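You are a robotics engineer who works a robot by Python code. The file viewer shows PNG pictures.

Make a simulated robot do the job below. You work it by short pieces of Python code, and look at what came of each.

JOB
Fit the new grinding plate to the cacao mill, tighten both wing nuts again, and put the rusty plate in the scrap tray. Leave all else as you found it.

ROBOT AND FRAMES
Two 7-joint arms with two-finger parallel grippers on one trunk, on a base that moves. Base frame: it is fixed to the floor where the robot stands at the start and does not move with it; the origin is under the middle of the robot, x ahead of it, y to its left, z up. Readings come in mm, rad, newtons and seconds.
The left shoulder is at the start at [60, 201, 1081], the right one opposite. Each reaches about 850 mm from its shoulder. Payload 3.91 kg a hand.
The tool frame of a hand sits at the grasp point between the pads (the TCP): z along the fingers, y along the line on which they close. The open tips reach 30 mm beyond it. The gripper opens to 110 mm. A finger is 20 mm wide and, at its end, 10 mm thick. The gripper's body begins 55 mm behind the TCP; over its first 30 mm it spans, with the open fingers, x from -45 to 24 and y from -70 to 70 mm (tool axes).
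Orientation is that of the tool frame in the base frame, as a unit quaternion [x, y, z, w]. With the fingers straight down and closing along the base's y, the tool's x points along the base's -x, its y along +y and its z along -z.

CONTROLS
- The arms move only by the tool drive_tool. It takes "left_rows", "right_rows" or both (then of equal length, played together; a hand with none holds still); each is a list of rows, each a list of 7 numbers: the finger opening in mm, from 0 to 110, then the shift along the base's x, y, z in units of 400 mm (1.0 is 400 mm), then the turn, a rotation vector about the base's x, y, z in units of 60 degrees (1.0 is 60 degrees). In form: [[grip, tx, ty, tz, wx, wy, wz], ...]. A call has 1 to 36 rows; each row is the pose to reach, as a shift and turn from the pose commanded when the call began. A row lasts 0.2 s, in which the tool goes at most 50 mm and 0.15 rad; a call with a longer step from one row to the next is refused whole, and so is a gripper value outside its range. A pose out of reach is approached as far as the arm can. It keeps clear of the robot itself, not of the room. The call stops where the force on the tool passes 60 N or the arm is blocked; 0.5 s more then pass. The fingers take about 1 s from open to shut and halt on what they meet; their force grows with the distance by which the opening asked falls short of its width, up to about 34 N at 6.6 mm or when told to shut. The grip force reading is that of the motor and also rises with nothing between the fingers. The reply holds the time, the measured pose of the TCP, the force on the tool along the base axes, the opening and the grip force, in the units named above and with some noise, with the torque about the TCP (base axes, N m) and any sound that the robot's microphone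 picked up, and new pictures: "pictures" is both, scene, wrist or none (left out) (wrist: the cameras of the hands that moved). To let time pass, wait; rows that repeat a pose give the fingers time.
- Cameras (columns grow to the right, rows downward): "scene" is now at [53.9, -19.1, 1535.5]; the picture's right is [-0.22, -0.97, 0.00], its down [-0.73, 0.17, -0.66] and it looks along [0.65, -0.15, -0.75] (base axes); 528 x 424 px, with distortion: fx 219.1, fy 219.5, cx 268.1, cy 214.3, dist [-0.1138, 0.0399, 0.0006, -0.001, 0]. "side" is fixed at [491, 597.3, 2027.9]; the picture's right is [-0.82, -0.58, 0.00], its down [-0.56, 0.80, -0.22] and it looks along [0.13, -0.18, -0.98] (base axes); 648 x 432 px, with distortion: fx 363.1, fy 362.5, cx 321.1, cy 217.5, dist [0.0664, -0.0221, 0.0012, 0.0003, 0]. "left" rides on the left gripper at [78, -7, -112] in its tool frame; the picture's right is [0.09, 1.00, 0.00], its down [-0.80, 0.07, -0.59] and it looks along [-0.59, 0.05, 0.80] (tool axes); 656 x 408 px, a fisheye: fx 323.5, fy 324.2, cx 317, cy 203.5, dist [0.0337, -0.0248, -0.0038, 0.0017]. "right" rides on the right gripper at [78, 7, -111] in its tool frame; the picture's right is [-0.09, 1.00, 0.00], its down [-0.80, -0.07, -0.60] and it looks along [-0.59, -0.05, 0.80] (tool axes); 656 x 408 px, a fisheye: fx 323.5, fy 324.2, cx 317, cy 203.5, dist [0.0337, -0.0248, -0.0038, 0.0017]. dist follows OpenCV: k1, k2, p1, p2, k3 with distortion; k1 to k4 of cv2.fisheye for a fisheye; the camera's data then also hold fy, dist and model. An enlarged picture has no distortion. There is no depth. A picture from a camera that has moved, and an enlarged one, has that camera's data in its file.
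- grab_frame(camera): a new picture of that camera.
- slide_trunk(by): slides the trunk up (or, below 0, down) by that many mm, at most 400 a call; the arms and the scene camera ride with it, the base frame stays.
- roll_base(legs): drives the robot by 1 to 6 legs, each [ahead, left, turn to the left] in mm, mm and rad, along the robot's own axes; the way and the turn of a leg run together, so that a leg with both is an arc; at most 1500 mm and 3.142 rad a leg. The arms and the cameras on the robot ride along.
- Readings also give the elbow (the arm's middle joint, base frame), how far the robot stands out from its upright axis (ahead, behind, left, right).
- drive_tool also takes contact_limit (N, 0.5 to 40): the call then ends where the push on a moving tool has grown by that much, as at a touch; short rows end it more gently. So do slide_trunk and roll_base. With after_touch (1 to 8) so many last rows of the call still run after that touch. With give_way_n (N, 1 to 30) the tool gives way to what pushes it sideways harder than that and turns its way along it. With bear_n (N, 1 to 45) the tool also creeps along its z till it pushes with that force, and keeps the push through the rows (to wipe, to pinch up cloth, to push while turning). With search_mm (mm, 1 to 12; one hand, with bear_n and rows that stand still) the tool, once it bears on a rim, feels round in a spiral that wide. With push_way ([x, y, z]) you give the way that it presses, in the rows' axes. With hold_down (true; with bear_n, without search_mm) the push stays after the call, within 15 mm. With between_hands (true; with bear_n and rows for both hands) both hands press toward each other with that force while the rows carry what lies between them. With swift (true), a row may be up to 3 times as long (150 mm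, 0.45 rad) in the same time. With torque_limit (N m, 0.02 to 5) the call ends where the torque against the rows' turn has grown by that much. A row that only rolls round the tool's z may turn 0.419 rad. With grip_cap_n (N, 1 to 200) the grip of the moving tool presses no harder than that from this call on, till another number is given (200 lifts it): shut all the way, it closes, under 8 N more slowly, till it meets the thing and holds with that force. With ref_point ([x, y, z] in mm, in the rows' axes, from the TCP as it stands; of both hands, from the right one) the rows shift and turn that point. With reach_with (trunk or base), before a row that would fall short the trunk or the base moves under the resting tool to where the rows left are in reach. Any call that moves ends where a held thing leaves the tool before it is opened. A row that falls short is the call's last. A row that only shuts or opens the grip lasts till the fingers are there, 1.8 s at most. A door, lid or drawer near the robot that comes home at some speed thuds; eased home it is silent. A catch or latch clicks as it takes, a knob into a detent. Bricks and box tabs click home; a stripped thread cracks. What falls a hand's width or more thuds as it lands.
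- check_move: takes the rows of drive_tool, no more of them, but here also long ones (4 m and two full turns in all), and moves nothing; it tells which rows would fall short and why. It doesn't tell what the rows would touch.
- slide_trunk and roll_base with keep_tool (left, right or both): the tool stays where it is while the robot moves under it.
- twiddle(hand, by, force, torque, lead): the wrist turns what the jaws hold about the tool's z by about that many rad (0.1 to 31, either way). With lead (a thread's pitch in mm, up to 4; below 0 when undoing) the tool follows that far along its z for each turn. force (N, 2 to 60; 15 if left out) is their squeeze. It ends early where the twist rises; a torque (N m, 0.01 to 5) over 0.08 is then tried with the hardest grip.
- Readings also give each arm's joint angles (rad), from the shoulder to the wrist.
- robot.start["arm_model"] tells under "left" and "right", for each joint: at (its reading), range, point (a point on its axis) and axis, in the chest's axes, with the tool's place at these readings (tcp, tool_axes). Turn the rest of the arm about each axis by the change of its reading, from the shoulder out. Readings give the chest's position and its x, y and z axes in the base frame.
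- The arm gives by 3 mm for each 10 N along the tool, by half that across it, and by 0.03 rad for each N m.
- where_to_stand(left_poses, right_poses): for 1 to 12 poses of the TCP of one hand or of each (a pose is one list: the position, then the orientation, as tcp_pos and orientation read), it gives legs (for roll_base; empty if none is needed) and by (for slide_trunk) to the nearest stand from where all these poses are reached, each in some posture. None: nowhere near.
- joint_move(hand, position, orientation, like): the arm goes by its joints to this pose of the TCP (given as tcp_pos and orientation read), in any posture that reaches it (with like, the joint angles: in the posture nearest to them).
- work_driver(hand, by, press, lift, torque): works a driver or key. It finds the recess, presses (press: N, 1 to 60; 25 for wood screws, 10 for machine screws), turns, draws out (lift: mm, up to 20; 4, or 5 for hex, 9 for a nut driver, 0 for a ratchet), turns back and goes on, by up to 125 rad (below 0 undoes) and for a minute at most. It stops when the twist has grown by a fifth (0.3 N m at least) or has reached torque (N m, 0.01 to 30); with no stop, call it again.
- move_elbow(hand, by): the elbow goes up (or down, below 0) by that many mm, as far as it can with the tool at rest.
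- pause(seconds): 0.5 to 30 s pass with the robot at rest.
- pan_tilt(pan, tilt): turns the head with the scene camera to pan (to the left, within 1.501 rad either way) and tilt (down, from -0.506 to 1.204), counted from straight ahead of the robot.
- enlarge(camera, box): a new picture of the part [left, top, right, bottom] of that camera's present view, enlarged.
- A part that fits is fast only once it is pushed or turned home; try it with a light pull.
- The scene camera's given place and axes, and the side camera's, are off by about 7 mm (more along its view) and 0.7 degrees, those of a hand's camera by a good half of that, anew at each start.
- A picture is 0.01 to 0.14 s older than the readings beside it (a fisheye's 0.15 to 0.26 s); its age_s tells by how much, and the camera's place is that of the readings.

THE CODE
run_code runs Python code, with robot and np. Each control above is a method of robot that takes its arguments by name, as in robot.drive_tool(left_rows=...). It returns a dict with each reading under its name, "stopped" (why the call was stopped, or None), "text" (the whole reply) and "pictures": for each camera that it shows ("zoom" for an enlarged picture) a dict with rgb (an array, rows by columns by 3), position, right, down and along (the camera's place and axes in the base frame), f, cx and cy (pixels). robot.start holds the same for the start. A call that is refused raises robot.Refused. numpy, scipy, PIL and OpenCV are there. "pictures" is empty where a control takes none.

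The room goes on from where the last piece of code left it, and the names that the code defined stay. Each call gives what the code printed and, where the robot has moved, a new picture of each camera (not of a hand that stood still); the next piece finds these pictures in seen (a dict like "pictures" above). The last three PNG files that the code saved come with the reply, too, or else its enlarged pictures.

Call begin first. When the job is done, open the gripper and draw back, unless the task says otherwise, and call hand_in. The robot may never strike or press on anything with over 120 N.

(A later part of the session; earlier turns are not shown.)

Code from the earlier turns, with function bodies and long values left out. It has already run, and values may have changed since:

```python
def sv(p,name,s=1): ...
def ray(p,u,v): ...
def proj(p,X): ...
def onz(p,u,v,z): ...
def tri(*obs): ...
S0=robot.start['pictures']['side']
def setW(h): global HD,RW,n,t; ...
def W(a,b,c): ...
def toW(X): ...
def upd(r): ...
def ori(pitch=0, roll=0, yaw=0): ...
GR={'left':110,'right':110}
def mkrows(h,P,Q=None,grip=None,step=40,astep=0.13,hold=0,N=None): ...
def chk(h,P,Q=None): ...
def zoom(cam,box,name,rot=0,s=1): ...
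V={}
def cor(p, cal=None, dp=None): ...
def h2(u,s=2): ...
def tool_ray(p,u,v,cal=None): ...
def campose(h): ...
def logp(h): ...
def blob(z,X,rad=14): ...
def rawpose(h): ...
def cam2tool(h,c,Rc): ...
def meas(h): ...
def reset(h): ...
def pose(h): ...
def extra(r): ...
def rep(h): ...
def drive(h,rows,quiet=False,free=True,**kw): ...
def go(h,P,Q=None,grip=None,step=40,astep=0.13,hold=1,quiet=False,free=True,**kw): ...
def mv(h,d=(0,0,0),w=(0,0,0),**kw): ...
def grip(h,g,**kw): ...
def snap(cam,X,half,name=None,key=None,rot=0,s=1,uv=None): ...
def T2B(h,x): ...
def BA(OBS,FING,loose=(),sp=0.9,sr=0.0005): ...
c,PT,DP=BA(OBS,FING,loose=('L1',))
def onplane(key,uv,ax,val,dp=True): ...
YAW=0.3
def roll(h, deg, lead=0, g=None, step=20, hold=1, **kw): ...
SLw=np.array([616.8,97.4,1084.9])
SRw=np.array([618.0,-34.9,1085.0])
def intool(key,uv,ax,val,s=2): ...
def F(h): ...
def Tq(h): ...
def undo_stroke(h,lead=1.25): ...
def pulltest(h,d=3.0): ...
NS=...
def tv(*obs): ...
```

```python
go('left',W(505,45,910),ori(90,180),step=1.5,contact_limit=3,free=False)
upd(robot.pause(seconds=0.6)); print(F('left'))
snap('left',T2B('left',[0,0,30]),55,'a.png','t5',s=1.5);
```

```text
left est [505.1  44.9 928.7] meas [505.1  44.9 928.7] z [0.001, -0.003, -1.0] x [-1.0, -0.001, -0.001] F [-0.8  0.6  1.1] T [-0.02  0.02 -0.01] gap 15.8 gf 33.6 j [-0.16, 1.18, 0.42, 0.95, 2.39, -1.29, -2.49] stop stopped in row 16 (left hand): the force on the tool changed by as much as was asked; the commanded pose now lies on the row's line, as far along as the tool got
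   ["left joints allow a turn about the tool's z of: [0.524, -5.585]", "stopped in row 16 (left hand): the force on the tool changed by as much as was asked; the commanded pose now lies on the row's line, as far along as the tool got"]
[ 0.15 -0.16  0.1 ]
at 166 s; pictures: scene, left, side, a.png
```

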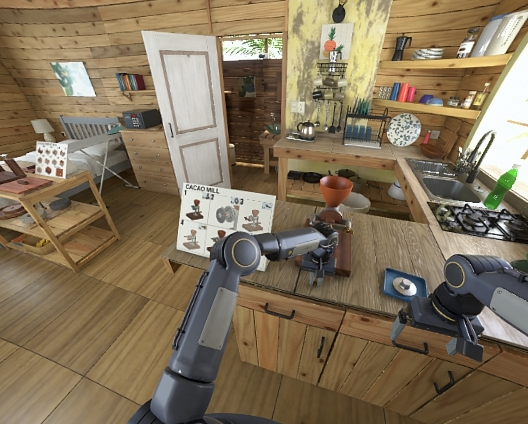

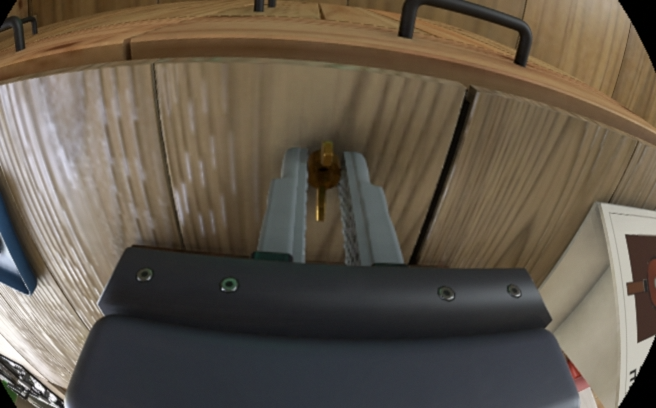

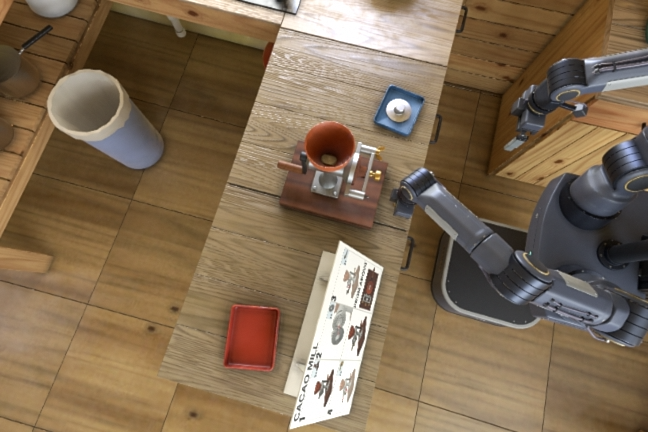

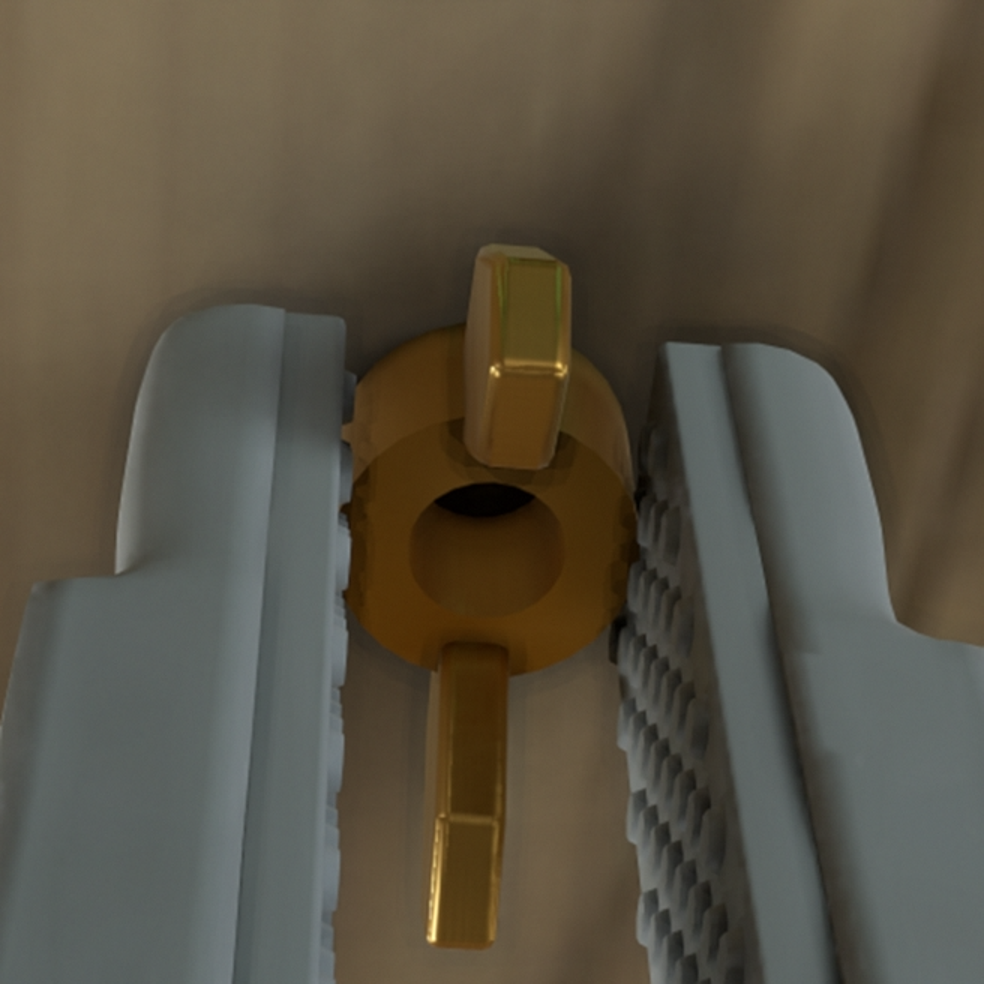

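```python
mv('left',(0,0,-0.5),free=False,hold=3)
NUTL=(pose('left')[0].copy(),pose('left')[1])
grip('left',30,quiet=True)
snap('left',T2B('left',[0,0,30]),55,'a.png','nutL_down',s=1)
mv('left',(0,0,60),step=15,quiet=True)
go('left',W(490,20,1040),ori(60,180),quiet=True)
go('left',W(530,-35,1085),ori(0,180,YAW),quiet=True)
roll('left',84.3,step=15,quiet=True)
go('left',W(580,-35.2,1085.5),ori(0,264.3,YAW),step=15)
snap('left',W(*SRw),60,'b.png','t1',s=2);
```

```text
left est [505.1  44.9 928.2] meas [504.7  44.6 928.7] z [0.002, -0.003, -1.0] x [-1.0, -0.001, -0.002] F [-0.7  1.2  1.7] T [0.04 0.01 0.  ] gap 15.8 gf 34.0 j [-0.16, 1.18, 0.42, 0.95, 2.39, -1.29, -2.48] stop None
   ["left joints allow a turn about the tool's z of: [0.524, -5.585]"]
left est [ 580.4  -35.1 1085.7] meas [ 582.2  -34.7 1086.9] z [1.0, 0.005, 0.001] x [-0.005, 0.995, -0.097] F [ 0.8 -0.3 -0.2] T [ 0.01 -0.01 -0.02] gap 29.7 gf 0.1 j [-0.83, 1.13, -0.47, 1.41, 0.8, -0.83, -1.93] stop None
   ["left joints allow a turn about the tool's z of: [4.014, -6.283]"]
at 177 s; pictures: scene, left, side, a.png, b.png
```

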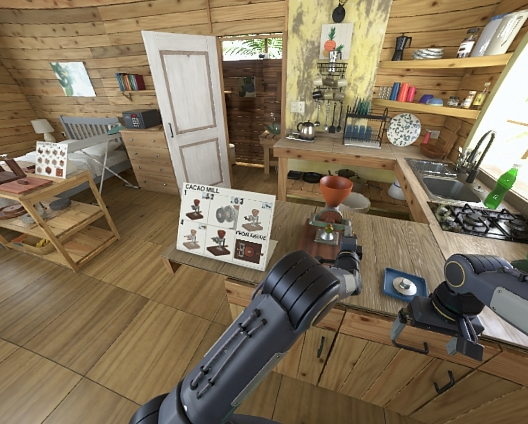

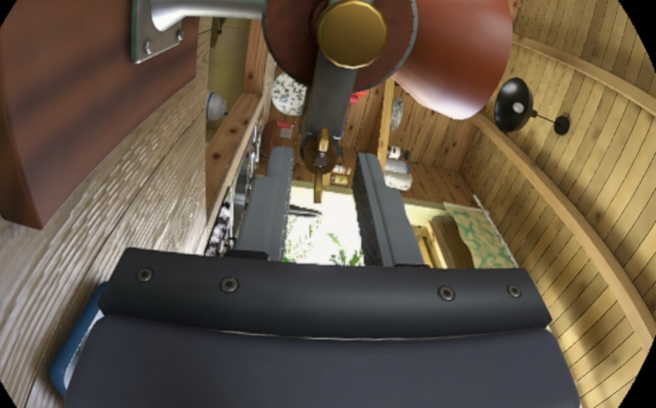

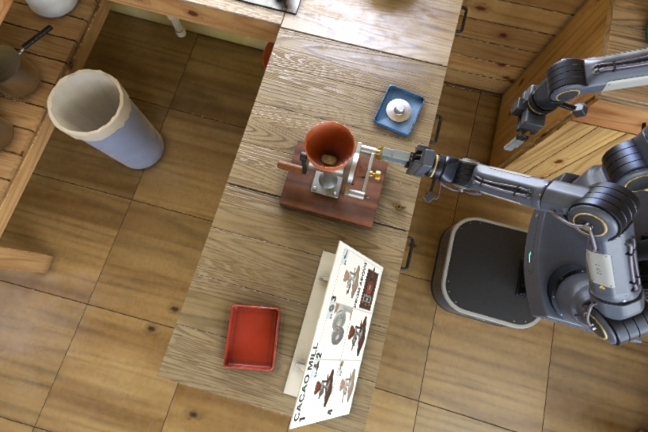

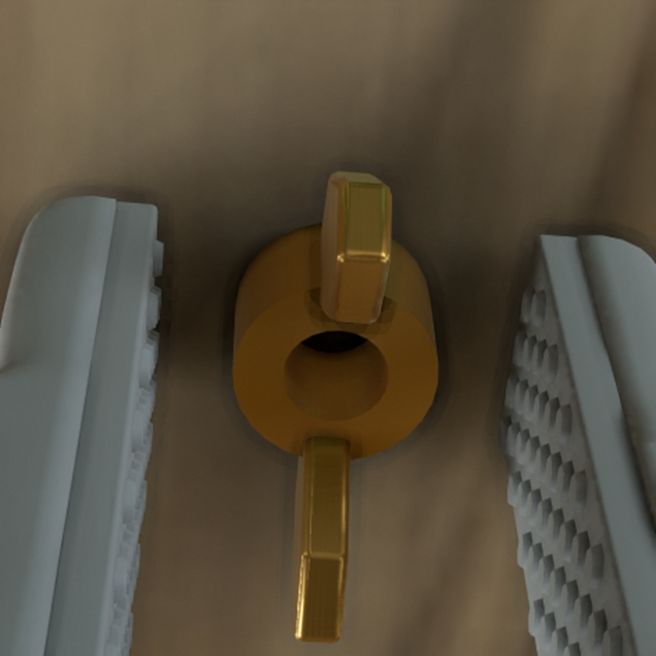

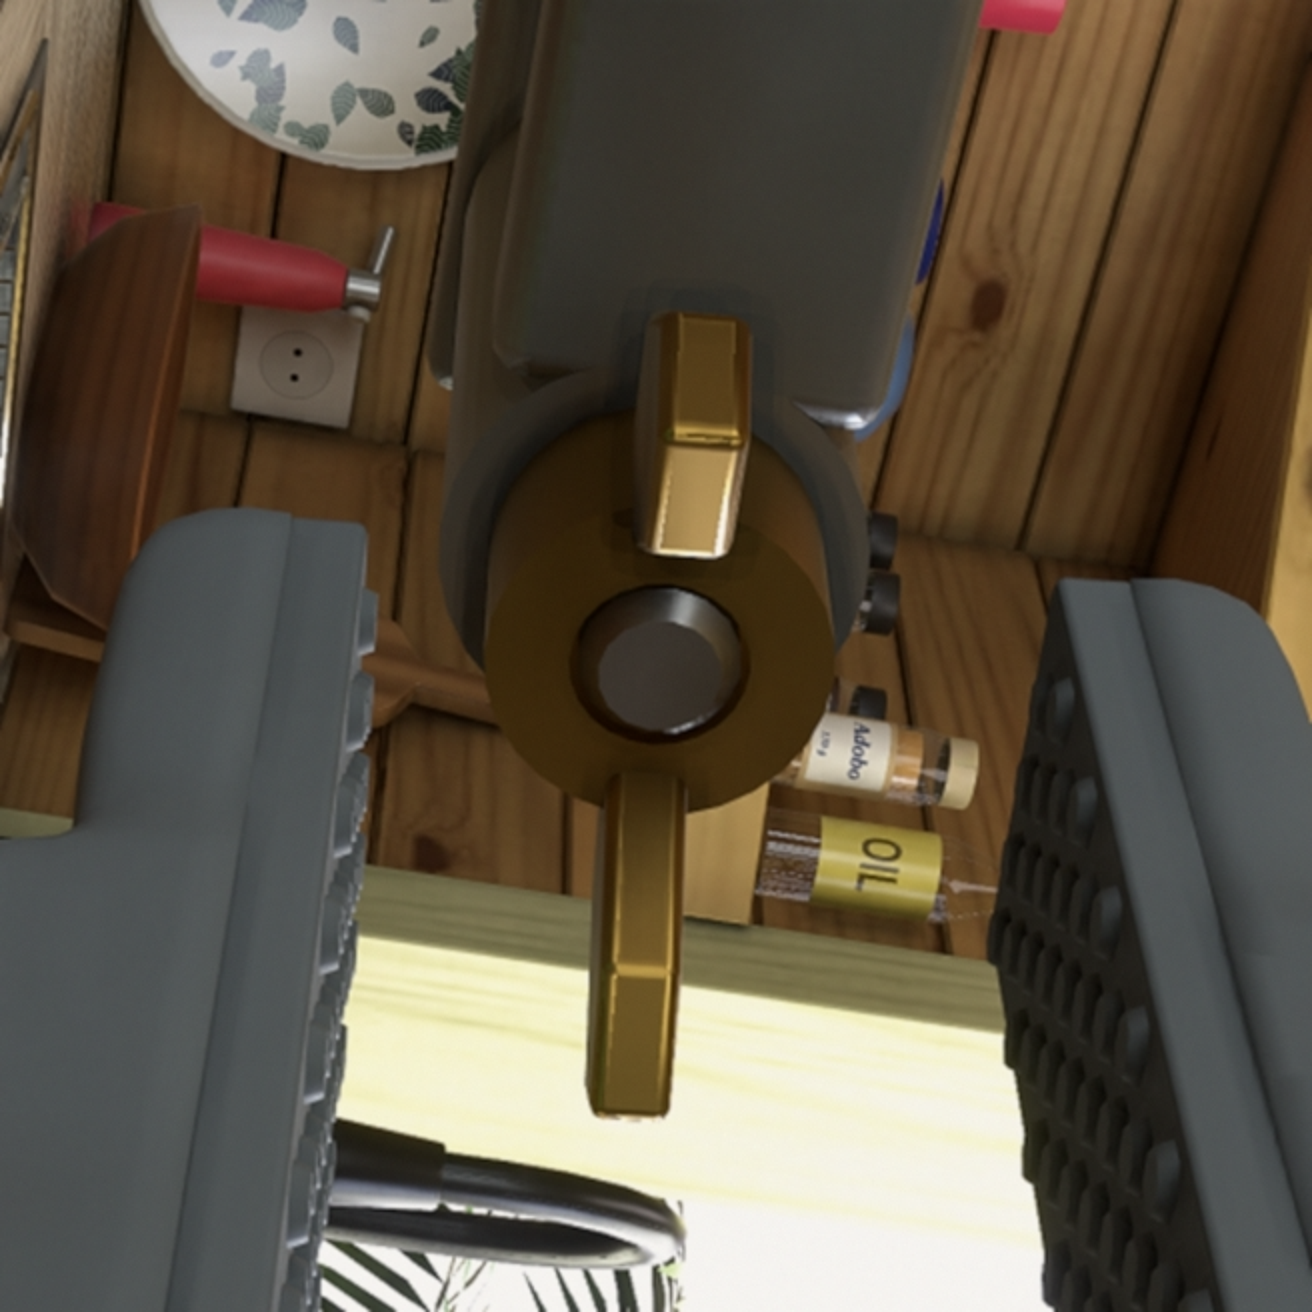

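```python
def circ(key,a,b,D,s=2,c=None):
    # centre of a circle of diameter D whose left and right extremes are a,b; in the tool frame
    o,d1=tool_ray(V[key],*h2(a,s)); _,d2=tool_ray(V[key],*h2(b,s))
    ang=np.arccos(d1@d2); d=(d1+d2)/np.linalg.norm(d1+d2)
    if c is not None: d=tool_ray(V[key],*h2(c,s))[1]
    return o+d*(D/2)/np.tan(ang/2)
print(circ('t2',(469,615),(841,640),16),circ('t1',(484,650),(835,675),16),intool('t1',(659,675),0,0),intool('t1',(659,675),2,36.5))
print('held',circ('nutL_ref',(352,560),(648,575),16,1.5),intool('nutL_ref',(497,568),0,0,1.5))
```

```text
[ 3.94  0.55 17.57] [ 5.01 -2.12 27.76] [ 0.   -1.6  35.67] [-0.46 -1.55 36.5 ]
held [ 1.23 -0.12 20.8 ] [ 0.   -0.12 22.75]
at 177 s; pictures: none, as the robot has not moved
```

```python
mv('left',(13,0,-1.5),step=4,contact_limit=6,free=False)
snap('left',W(*SRw),60,'a.png','t2',s=2); z=zoom('side',[345,128,415,178],'b.png',s=2);
```

```text
left est [ 593.4  -35.1 1084.2] meas [ 595.9  -34.9 1084.9] z [1.0, 0.007, -0.0] x [-0.007, 0.995, -0.097] F [-0.3  0.5  0.4] T [ 0.01 -0.    0.  ] gap 29.7 gf 0.0 j [-0.81, 1.16, -0.47, 1.36, 0.81, -0.8, -1.94] stop None
   ["left joints allow a turn about the tool's z of: [4.014, -6.283]"]
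at 178 s; pictures: scene, left, side, a.png, b.png
```

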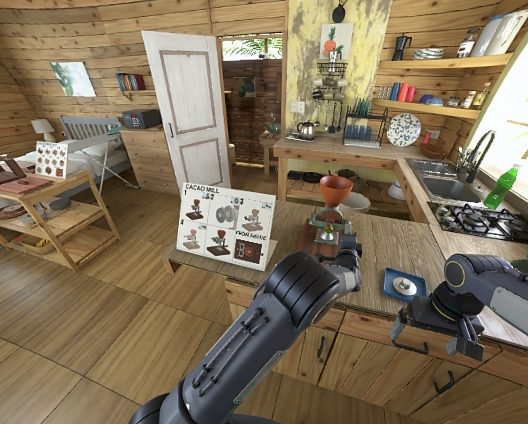

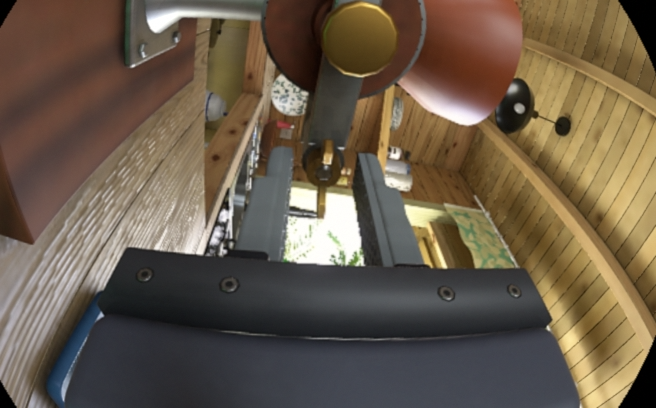

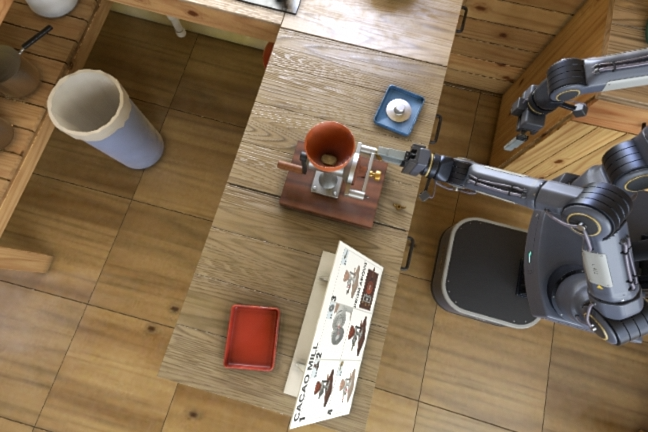

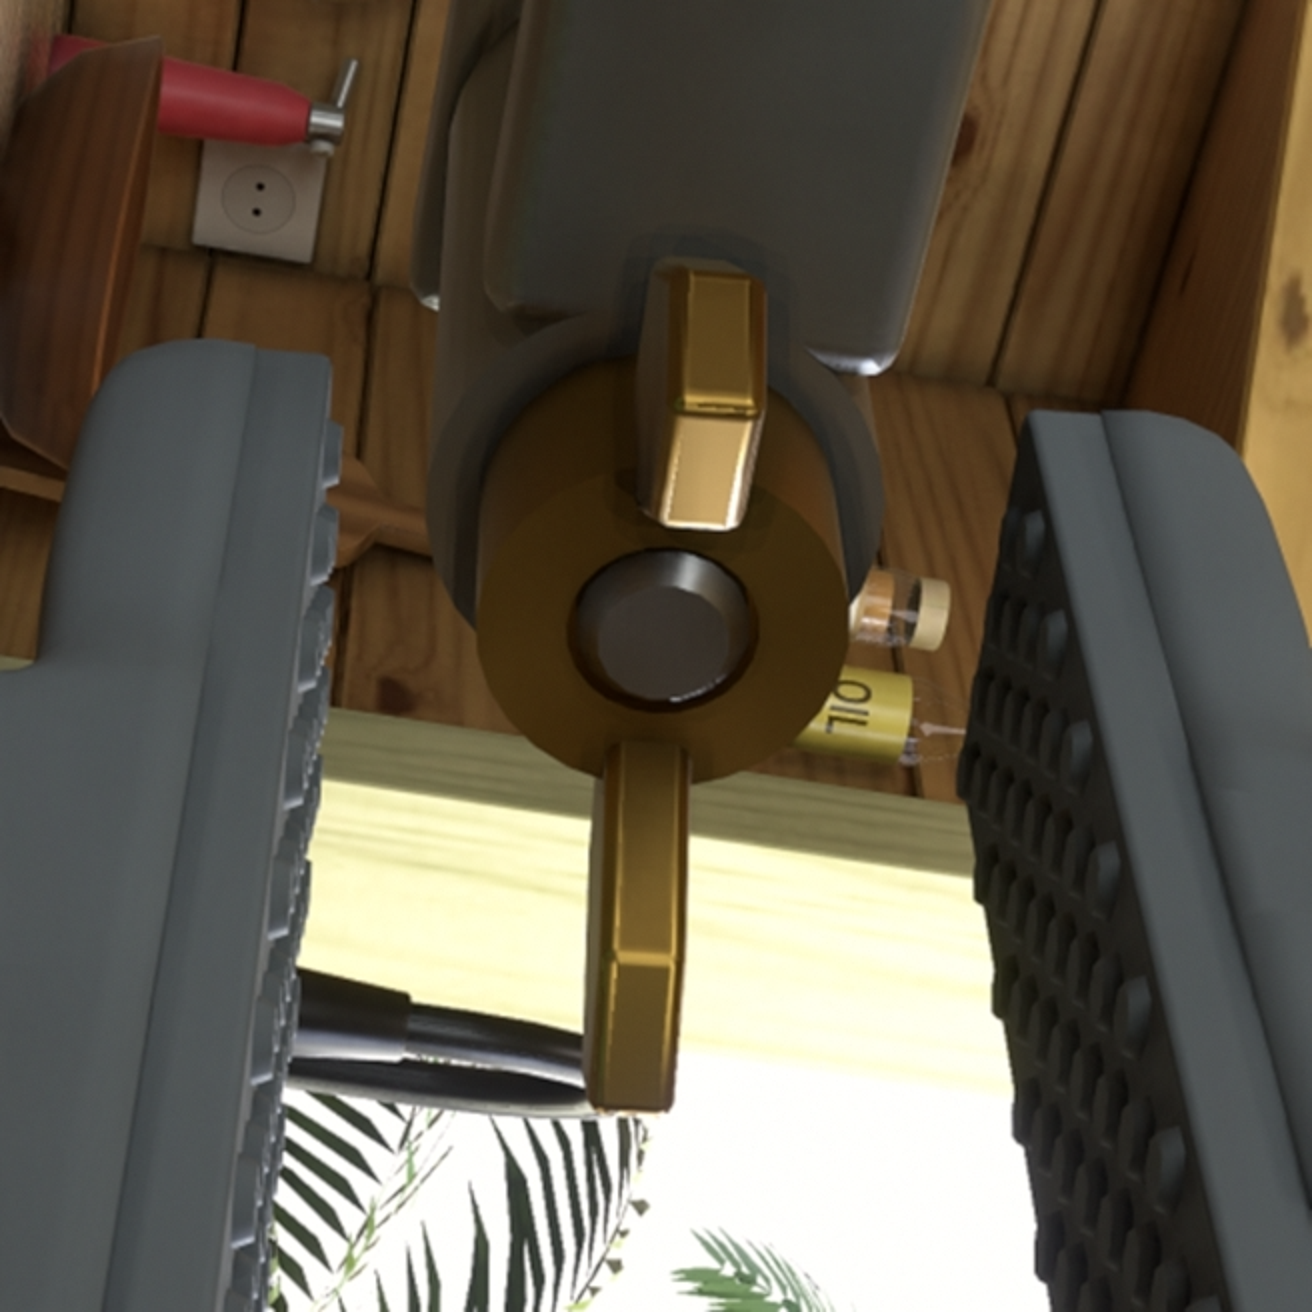

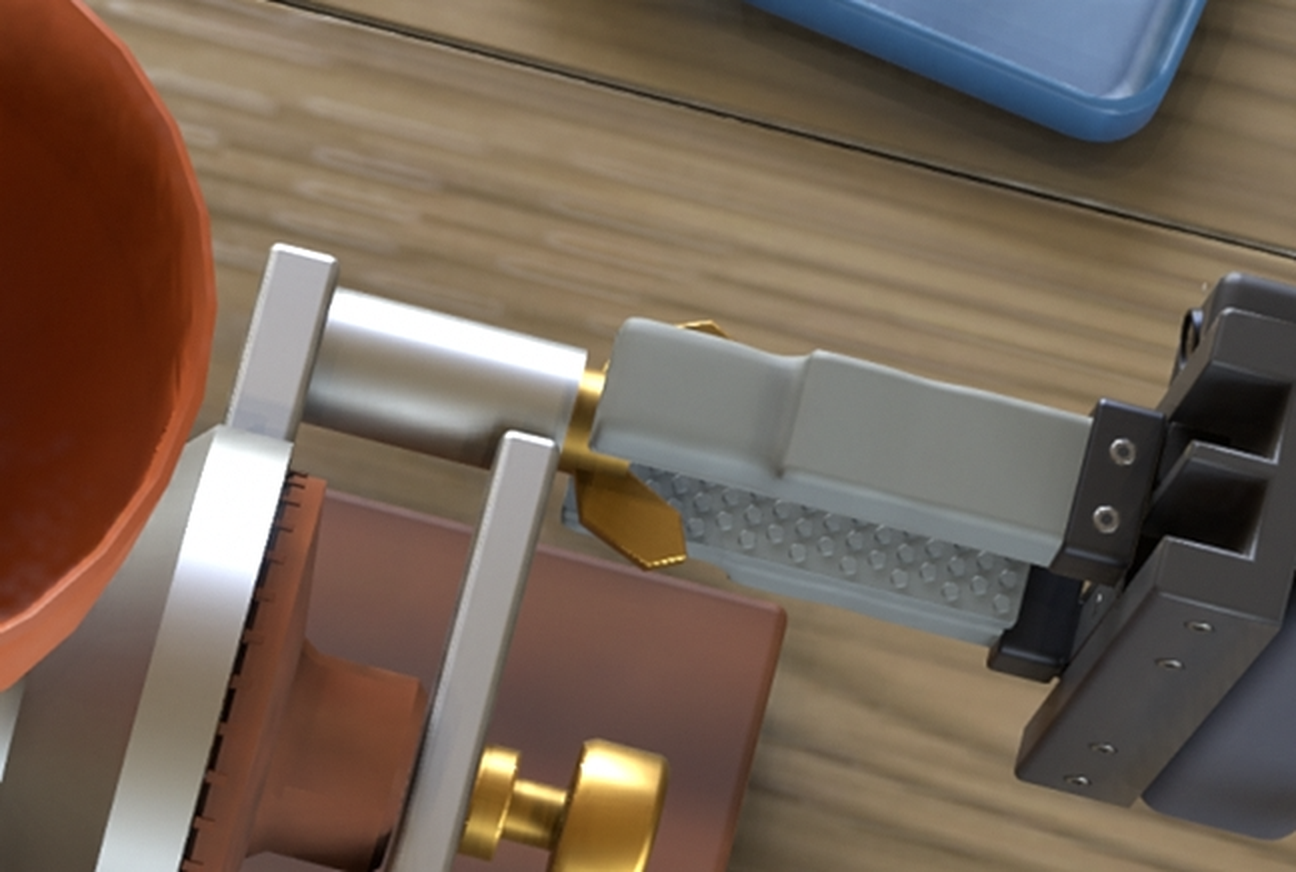

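```python
mv('left',(0.8,0,0),free=False,quiet=True)
grip('left',0)
roll('left',-6,step=3,free=False,hold=2); 
roll('left',-174,lead=1.25,step=15,free=False,hold=3)
print(pulltest('left')); NS=1
snap('left',T2B('left',[0,0,30]),55,'a.png','t4',s=1);
```

```text
left est [ 594.2  -35.1 1084.2] meas [ 595.3  -35.5 1086.1] z [1.0, 0.006, -0.002] x [-0.006, 0.995, -0.098] F [ 0.2 -0.2  0. ] T [-0.03  0.   -0.03] gap 15.8 gf 34.1 j [-0.81, 1.16, -0.47, 1.36, 0.81, -0.8, -1.94] stop None
   ["left joints allow a turn about the tool's z of: [4.014, -6.283]"]
left est [ 594.2  -35.1 1084.2] meas [ 594.8  -36.  1086. ] z [1.0, 0.003, 0.004] x [-0.002, 0.981, -0.196] F [ 0.9  1.1 -0.7] T [ 0.07  0.01 -0.04] gap 15.8 gf 33.9 j [-0.79, 1.15, -0.44, 1.36, 0.8, -0.82, -1.86] stop None
   ["left joints allow a turn about the tool's z of: [4.189, -6.283]"]
left est [ 593.6  -35.1 1084.2] meas [ 594.   -34.3 1084.7] z [1.0, 0.01, 0.002] x [0.01, -0.995, 0.099] F [0.7 0.9 3.1] T [ 0.05  0.05 -0.01] gap 15.8 gf 34.2 j [-0.27, 1.15, 0.43, 1.36, 0.47, -1.14, 0.68] stop None
   ["left joints allow a turn about the tool's z of: [6.283, -3.491]"]
(True, np.float64(0.6562051188214195), np.float64(7.3250413520491))
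at 186 s; pictures: scene, left, side, a.png
```

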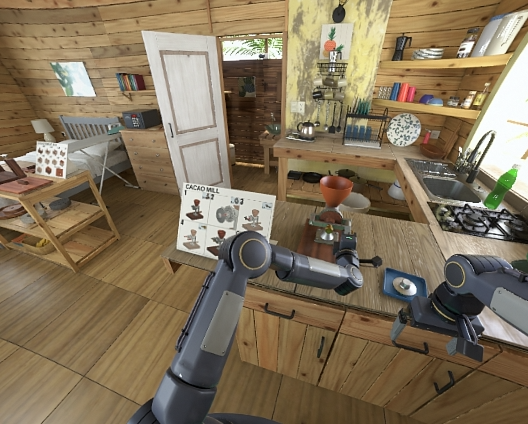

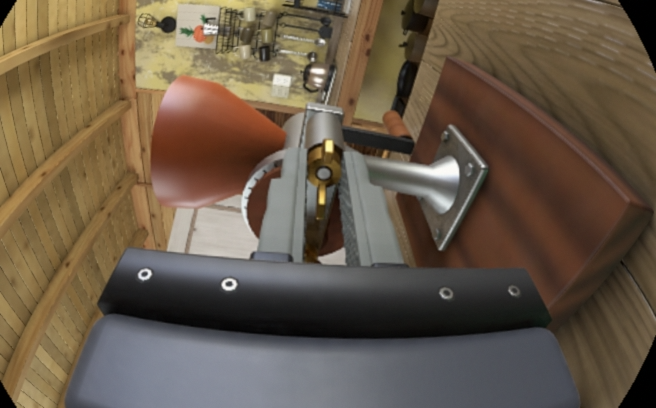

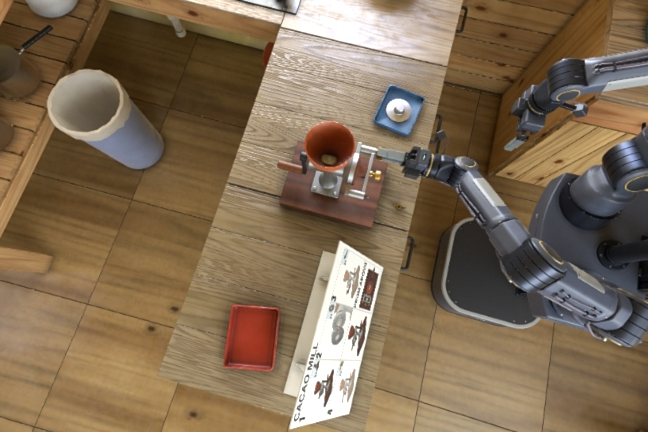

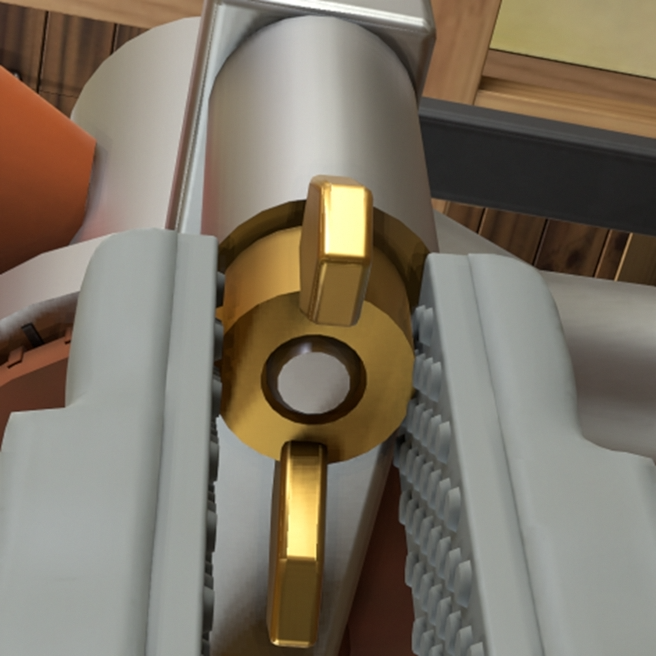

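```python
mv('left',(0,0,0.3),free=False,quiet=True)
for i in range(9):
    h_=undo_stroke('left'); NS+=1
    if not h_: break
print(NS); rep('left')
snap('left',T2B('left',[0,0,30]),55,'a.png','t4',s=1); zoom('side',[345,128,415,178],'b.png');
```

```text
gap 15.7 F grip [ 2.2 -1.1  0.4] F end [-0.1 -0.4  2.1] T [ 0.02  0.03 -0.02] pull 6.8 True est [ 592.9  -35.1 1084.5] None
gap 15.7 F grip [ 1.3 -1.   0.3] F end [-0.4 -0.9  3.7] T [ 0.02 -0.01 -0.02] pull 7.8 True est [ 592.3  -35.1 1084.5] None
gap 15.8 F grip [-2.6 -0.   2.5] F end [ 0.9 -0.5 -0.6] T [-0.02  0.03  0.  ] pull 9.5 True est [ 591.7  -35.1 1084.5] None
gap 15.7 F grip [-1.2  2.5  1.9] F end [-0.5 -2.6  0.9] T [-0.03  0.02 -0.06] pull 8.8 True est [ 591.1  -35.1 1084.5] None
gap 15.8 F grip [0.6 1.3 0.8] F end [ 1.8 -1.8  2.1] T [-0.   -0.03 -0.04] pull 7.1 True est [ 590.4  -35.1 1084.5] None
gap 15.6 F grip [0.8 1.6 1.6] F end [ 0.8 -2.5  0.2] T [ 0.02 -0.01 -0.02] pull 6.5 True est [ 589.8  -35.1 1084.5] None
gap 15.8 F grip [ 0.7 -2.4  0.6] F end [-0.4 -3.8  2. ] T [ 0.02  0.05 -0.04] pull 4.9 True est [ 589.2  -35.1 1084.5] None
gap 15.8 F grip [ 0.4 -0.4  0. ] F end [ 0.3 -0.5  0.7] T [-0.01 -0.02 -0.03] pull -0.5 False est [ 585.6  -35.2 1084.5] None
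9
left est [ 585.6  -35.2 1084.5] meas [ 584.9  -34.8 1084.8] z [1.0, -0.001, -0.001] x [-0.001, -0.995, 0.098] F [-0.5 -2.2  0.2] T [-0.01 -0.03 -0.08] gap 15.8 gf 33.8 j [-0.3, 1.12, 0.38, 1.4, 0.49, -1.14, 0.72] stop None
at 269 s; pictures: scene, left, side, a.png, b.png
```

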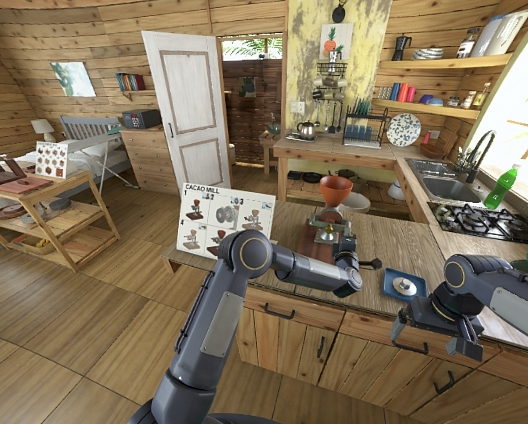

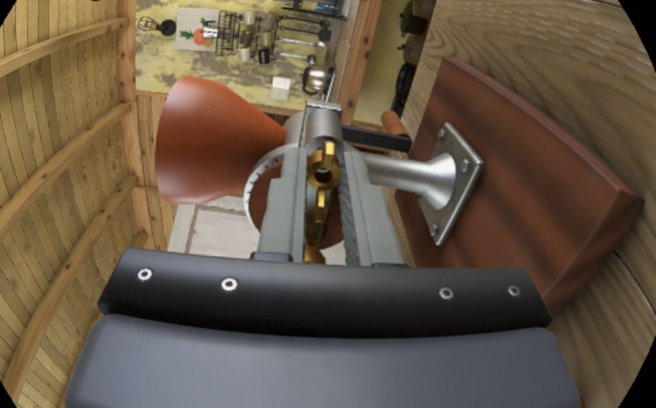

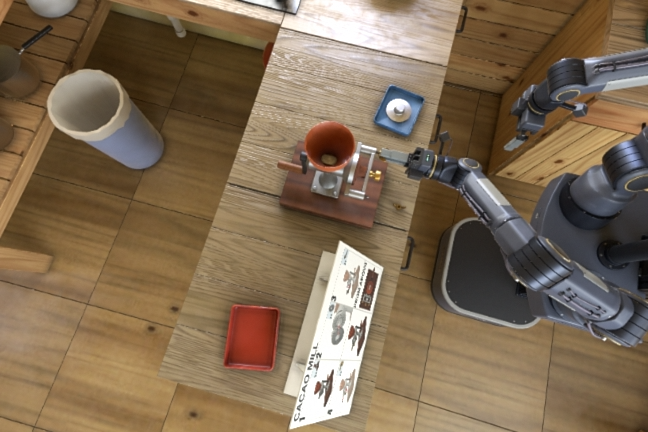

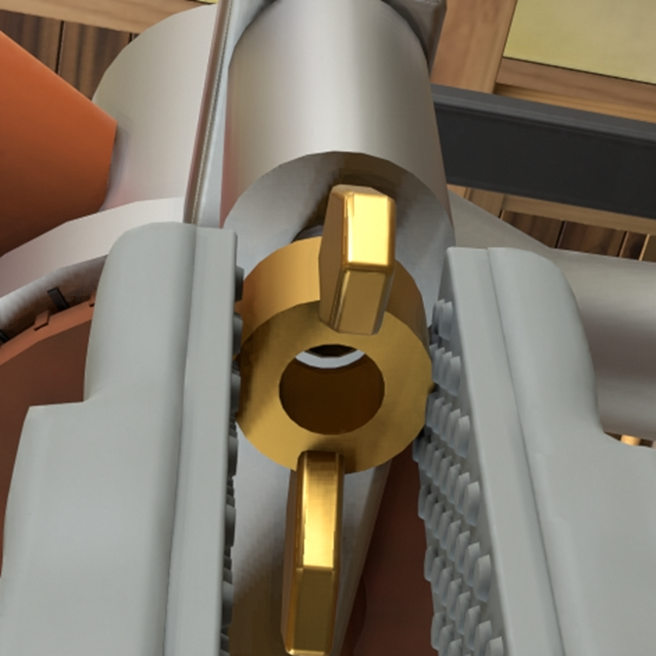

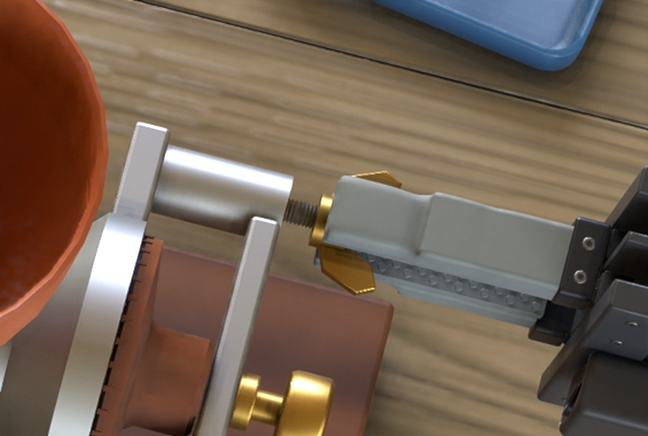

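```python
OFFR=(pose('left')[0].copy(),pose('left')[1])
mv('left',(-6,0,0),step=2,free=False,hold=3,quiet=True)
snap('left',T2B('left',[0,0,30]),55,None,'nutR_ref')
mv('left',(-50,0,0),step=20,quiet=True)
go('left',W(500,-15,1085),ori(0,180),quiet=True)
go('left',W(490,-15,1020),ori(90,180),quiet=True)
go('left',W(505,-15,945),ori(90,180),quiet=True)
go('left',W(505,-15,920),ori(90,180),step=1.5,contact_limit=3,free=False)
snap('left',T2B('left',[0,0,30]),120,'a.png','t5',s=1.5);
```

```text
left est [505.  -15.3 928.9] meas [505.  -15.3 928.9] z [-0.001, 0.003, -1.0] x [-1.0, -0.0, 0.001] F [-1.2 -0.3 -0.4] T [ 0.02 -0.01  0.  ] gap 15.0 gf 34.3 j [-0.28, 1.29, 0.42, 0.78, 2.4, -1.35, -2.45] stop stopped in row 14 (left hand): the force on the tool changed by as much as was asked; the commanded pose now lies on the row's line, as far along as the tool got
   ["left joints allow a turn about the tool's z of: [0.524, -5.585]", "stopped in row 14 (left hand): the force on the tool changed by as much as was asked; the commanded pose now lies on the row's line, as far along as the tool got"]
at 282 s; pictures: scene, left, side, a.png
```

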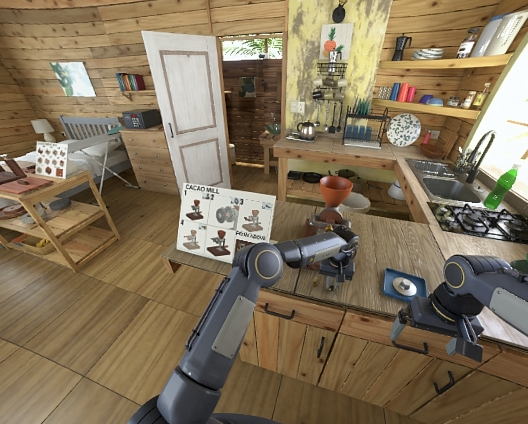

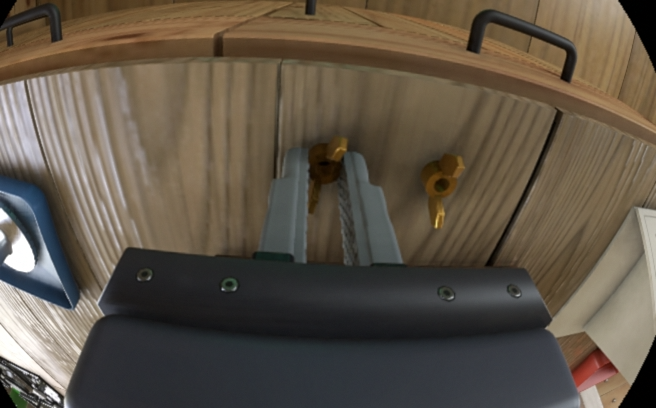

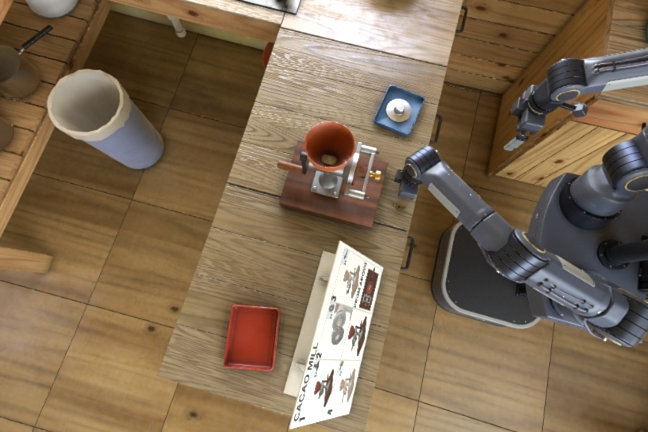

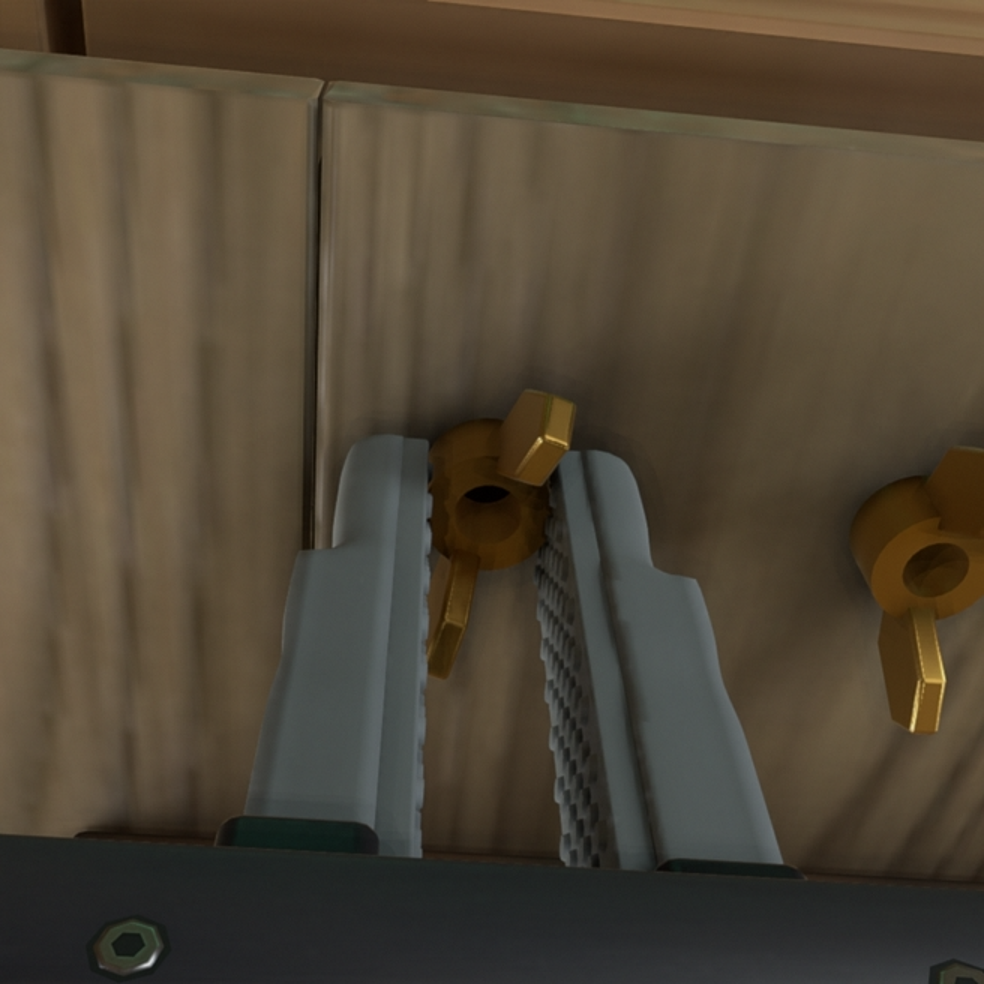

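```python
sv(V['nutR_ref'],'a.png')
mv('left',(0,0,-0.6),free=False,hold=3)
snap('left',T2B('left',[0,0,30]),55,'b.png','t5',s=1.5);
```

```text
left est [505.  -15.3 928.3] meas [504.9 -15.  928.2] z [-0.001, 0.001, -1.0] x [-1.0, -0.002, 0.001] F [ 0.4 -0.   1.1] T [0.02 0.02 0.  ] gap 15.0 gf 33.1 j [-0.28, 1.28, 0.42, 0.78, 2.4, -1.35, -2.45] stop None
   ["left joints allow a turn about the tool's z of: [0.524, -5.585]"]
at 283 s; pictures: scene, side, a.png, b.png
```

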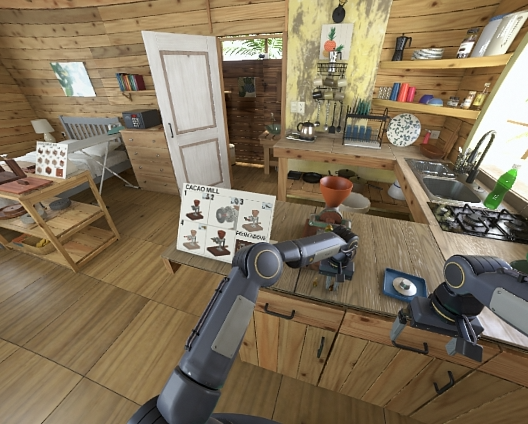

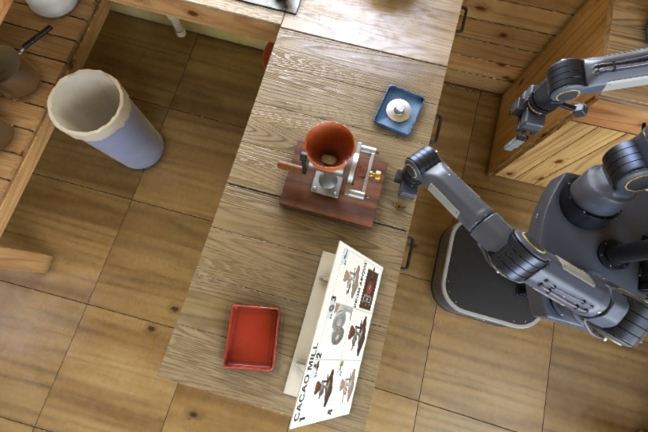

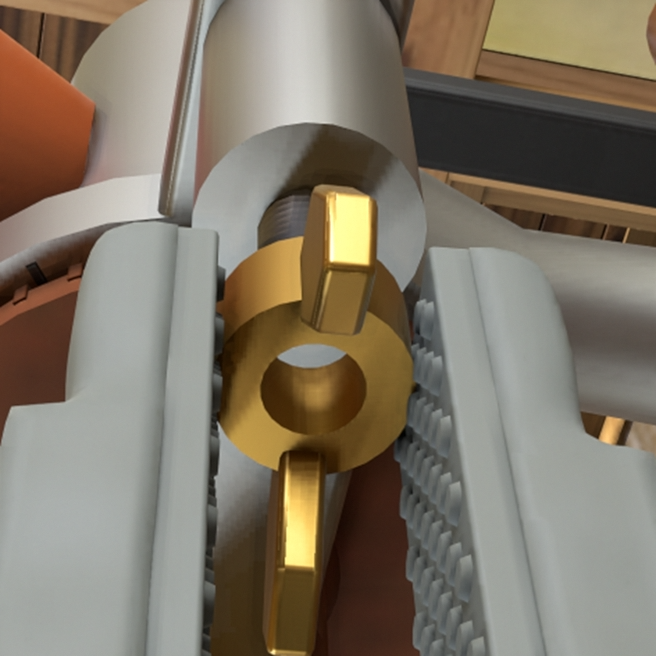

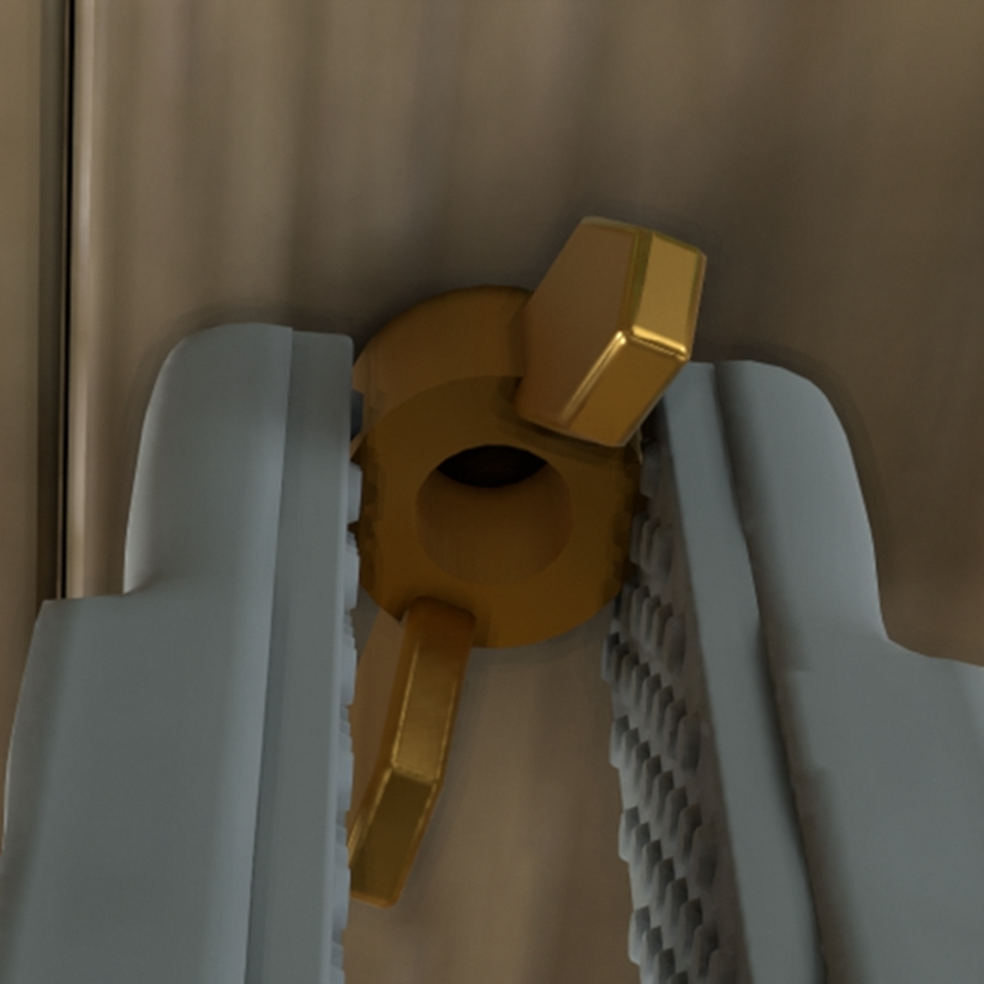

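```python
NUTR=(pose('left')[0].copy(),pose('left')[1])
grip('left',30,quiet=True)
snap('left',T2B('left',[0,0,30]),55,'a.png','nutR_down',s=1)
mv('left',(0,0,60),step=15,quiet=True)
go('left',W(490,31,1040),ori(60,180),quiet=True)
go('left',W(520,31,1085),ori(0,180,YAW),quiet=True,grip=44)
roll('left',-90,step=15,quiet=True)
go('left',W(555,31,1085),ori(0,90,YAW),step=15)
snap('left',W(605,31,1085),120,'b.png','k1',s=2);
```

```text
left est [ 554.9   31.  1084.5] meas [ 554.6   31.2 1081.9] z [1.0, 0.01, 0.0] x [0.01, -1.0, -0.006] F [-1.   0.2  0.3] T [-0.02  0.03  0.03] gap 44.1 gf 0.0 j [-0.18, 0.98, 0.39, 1.66, 0.41, -1.2, 0.72] stop None
   ["left joints allow a turn about the tool's z of: [6.109, -3.665]"]
at 292 s; pictures: scene, left, side, a.png, b.png
```

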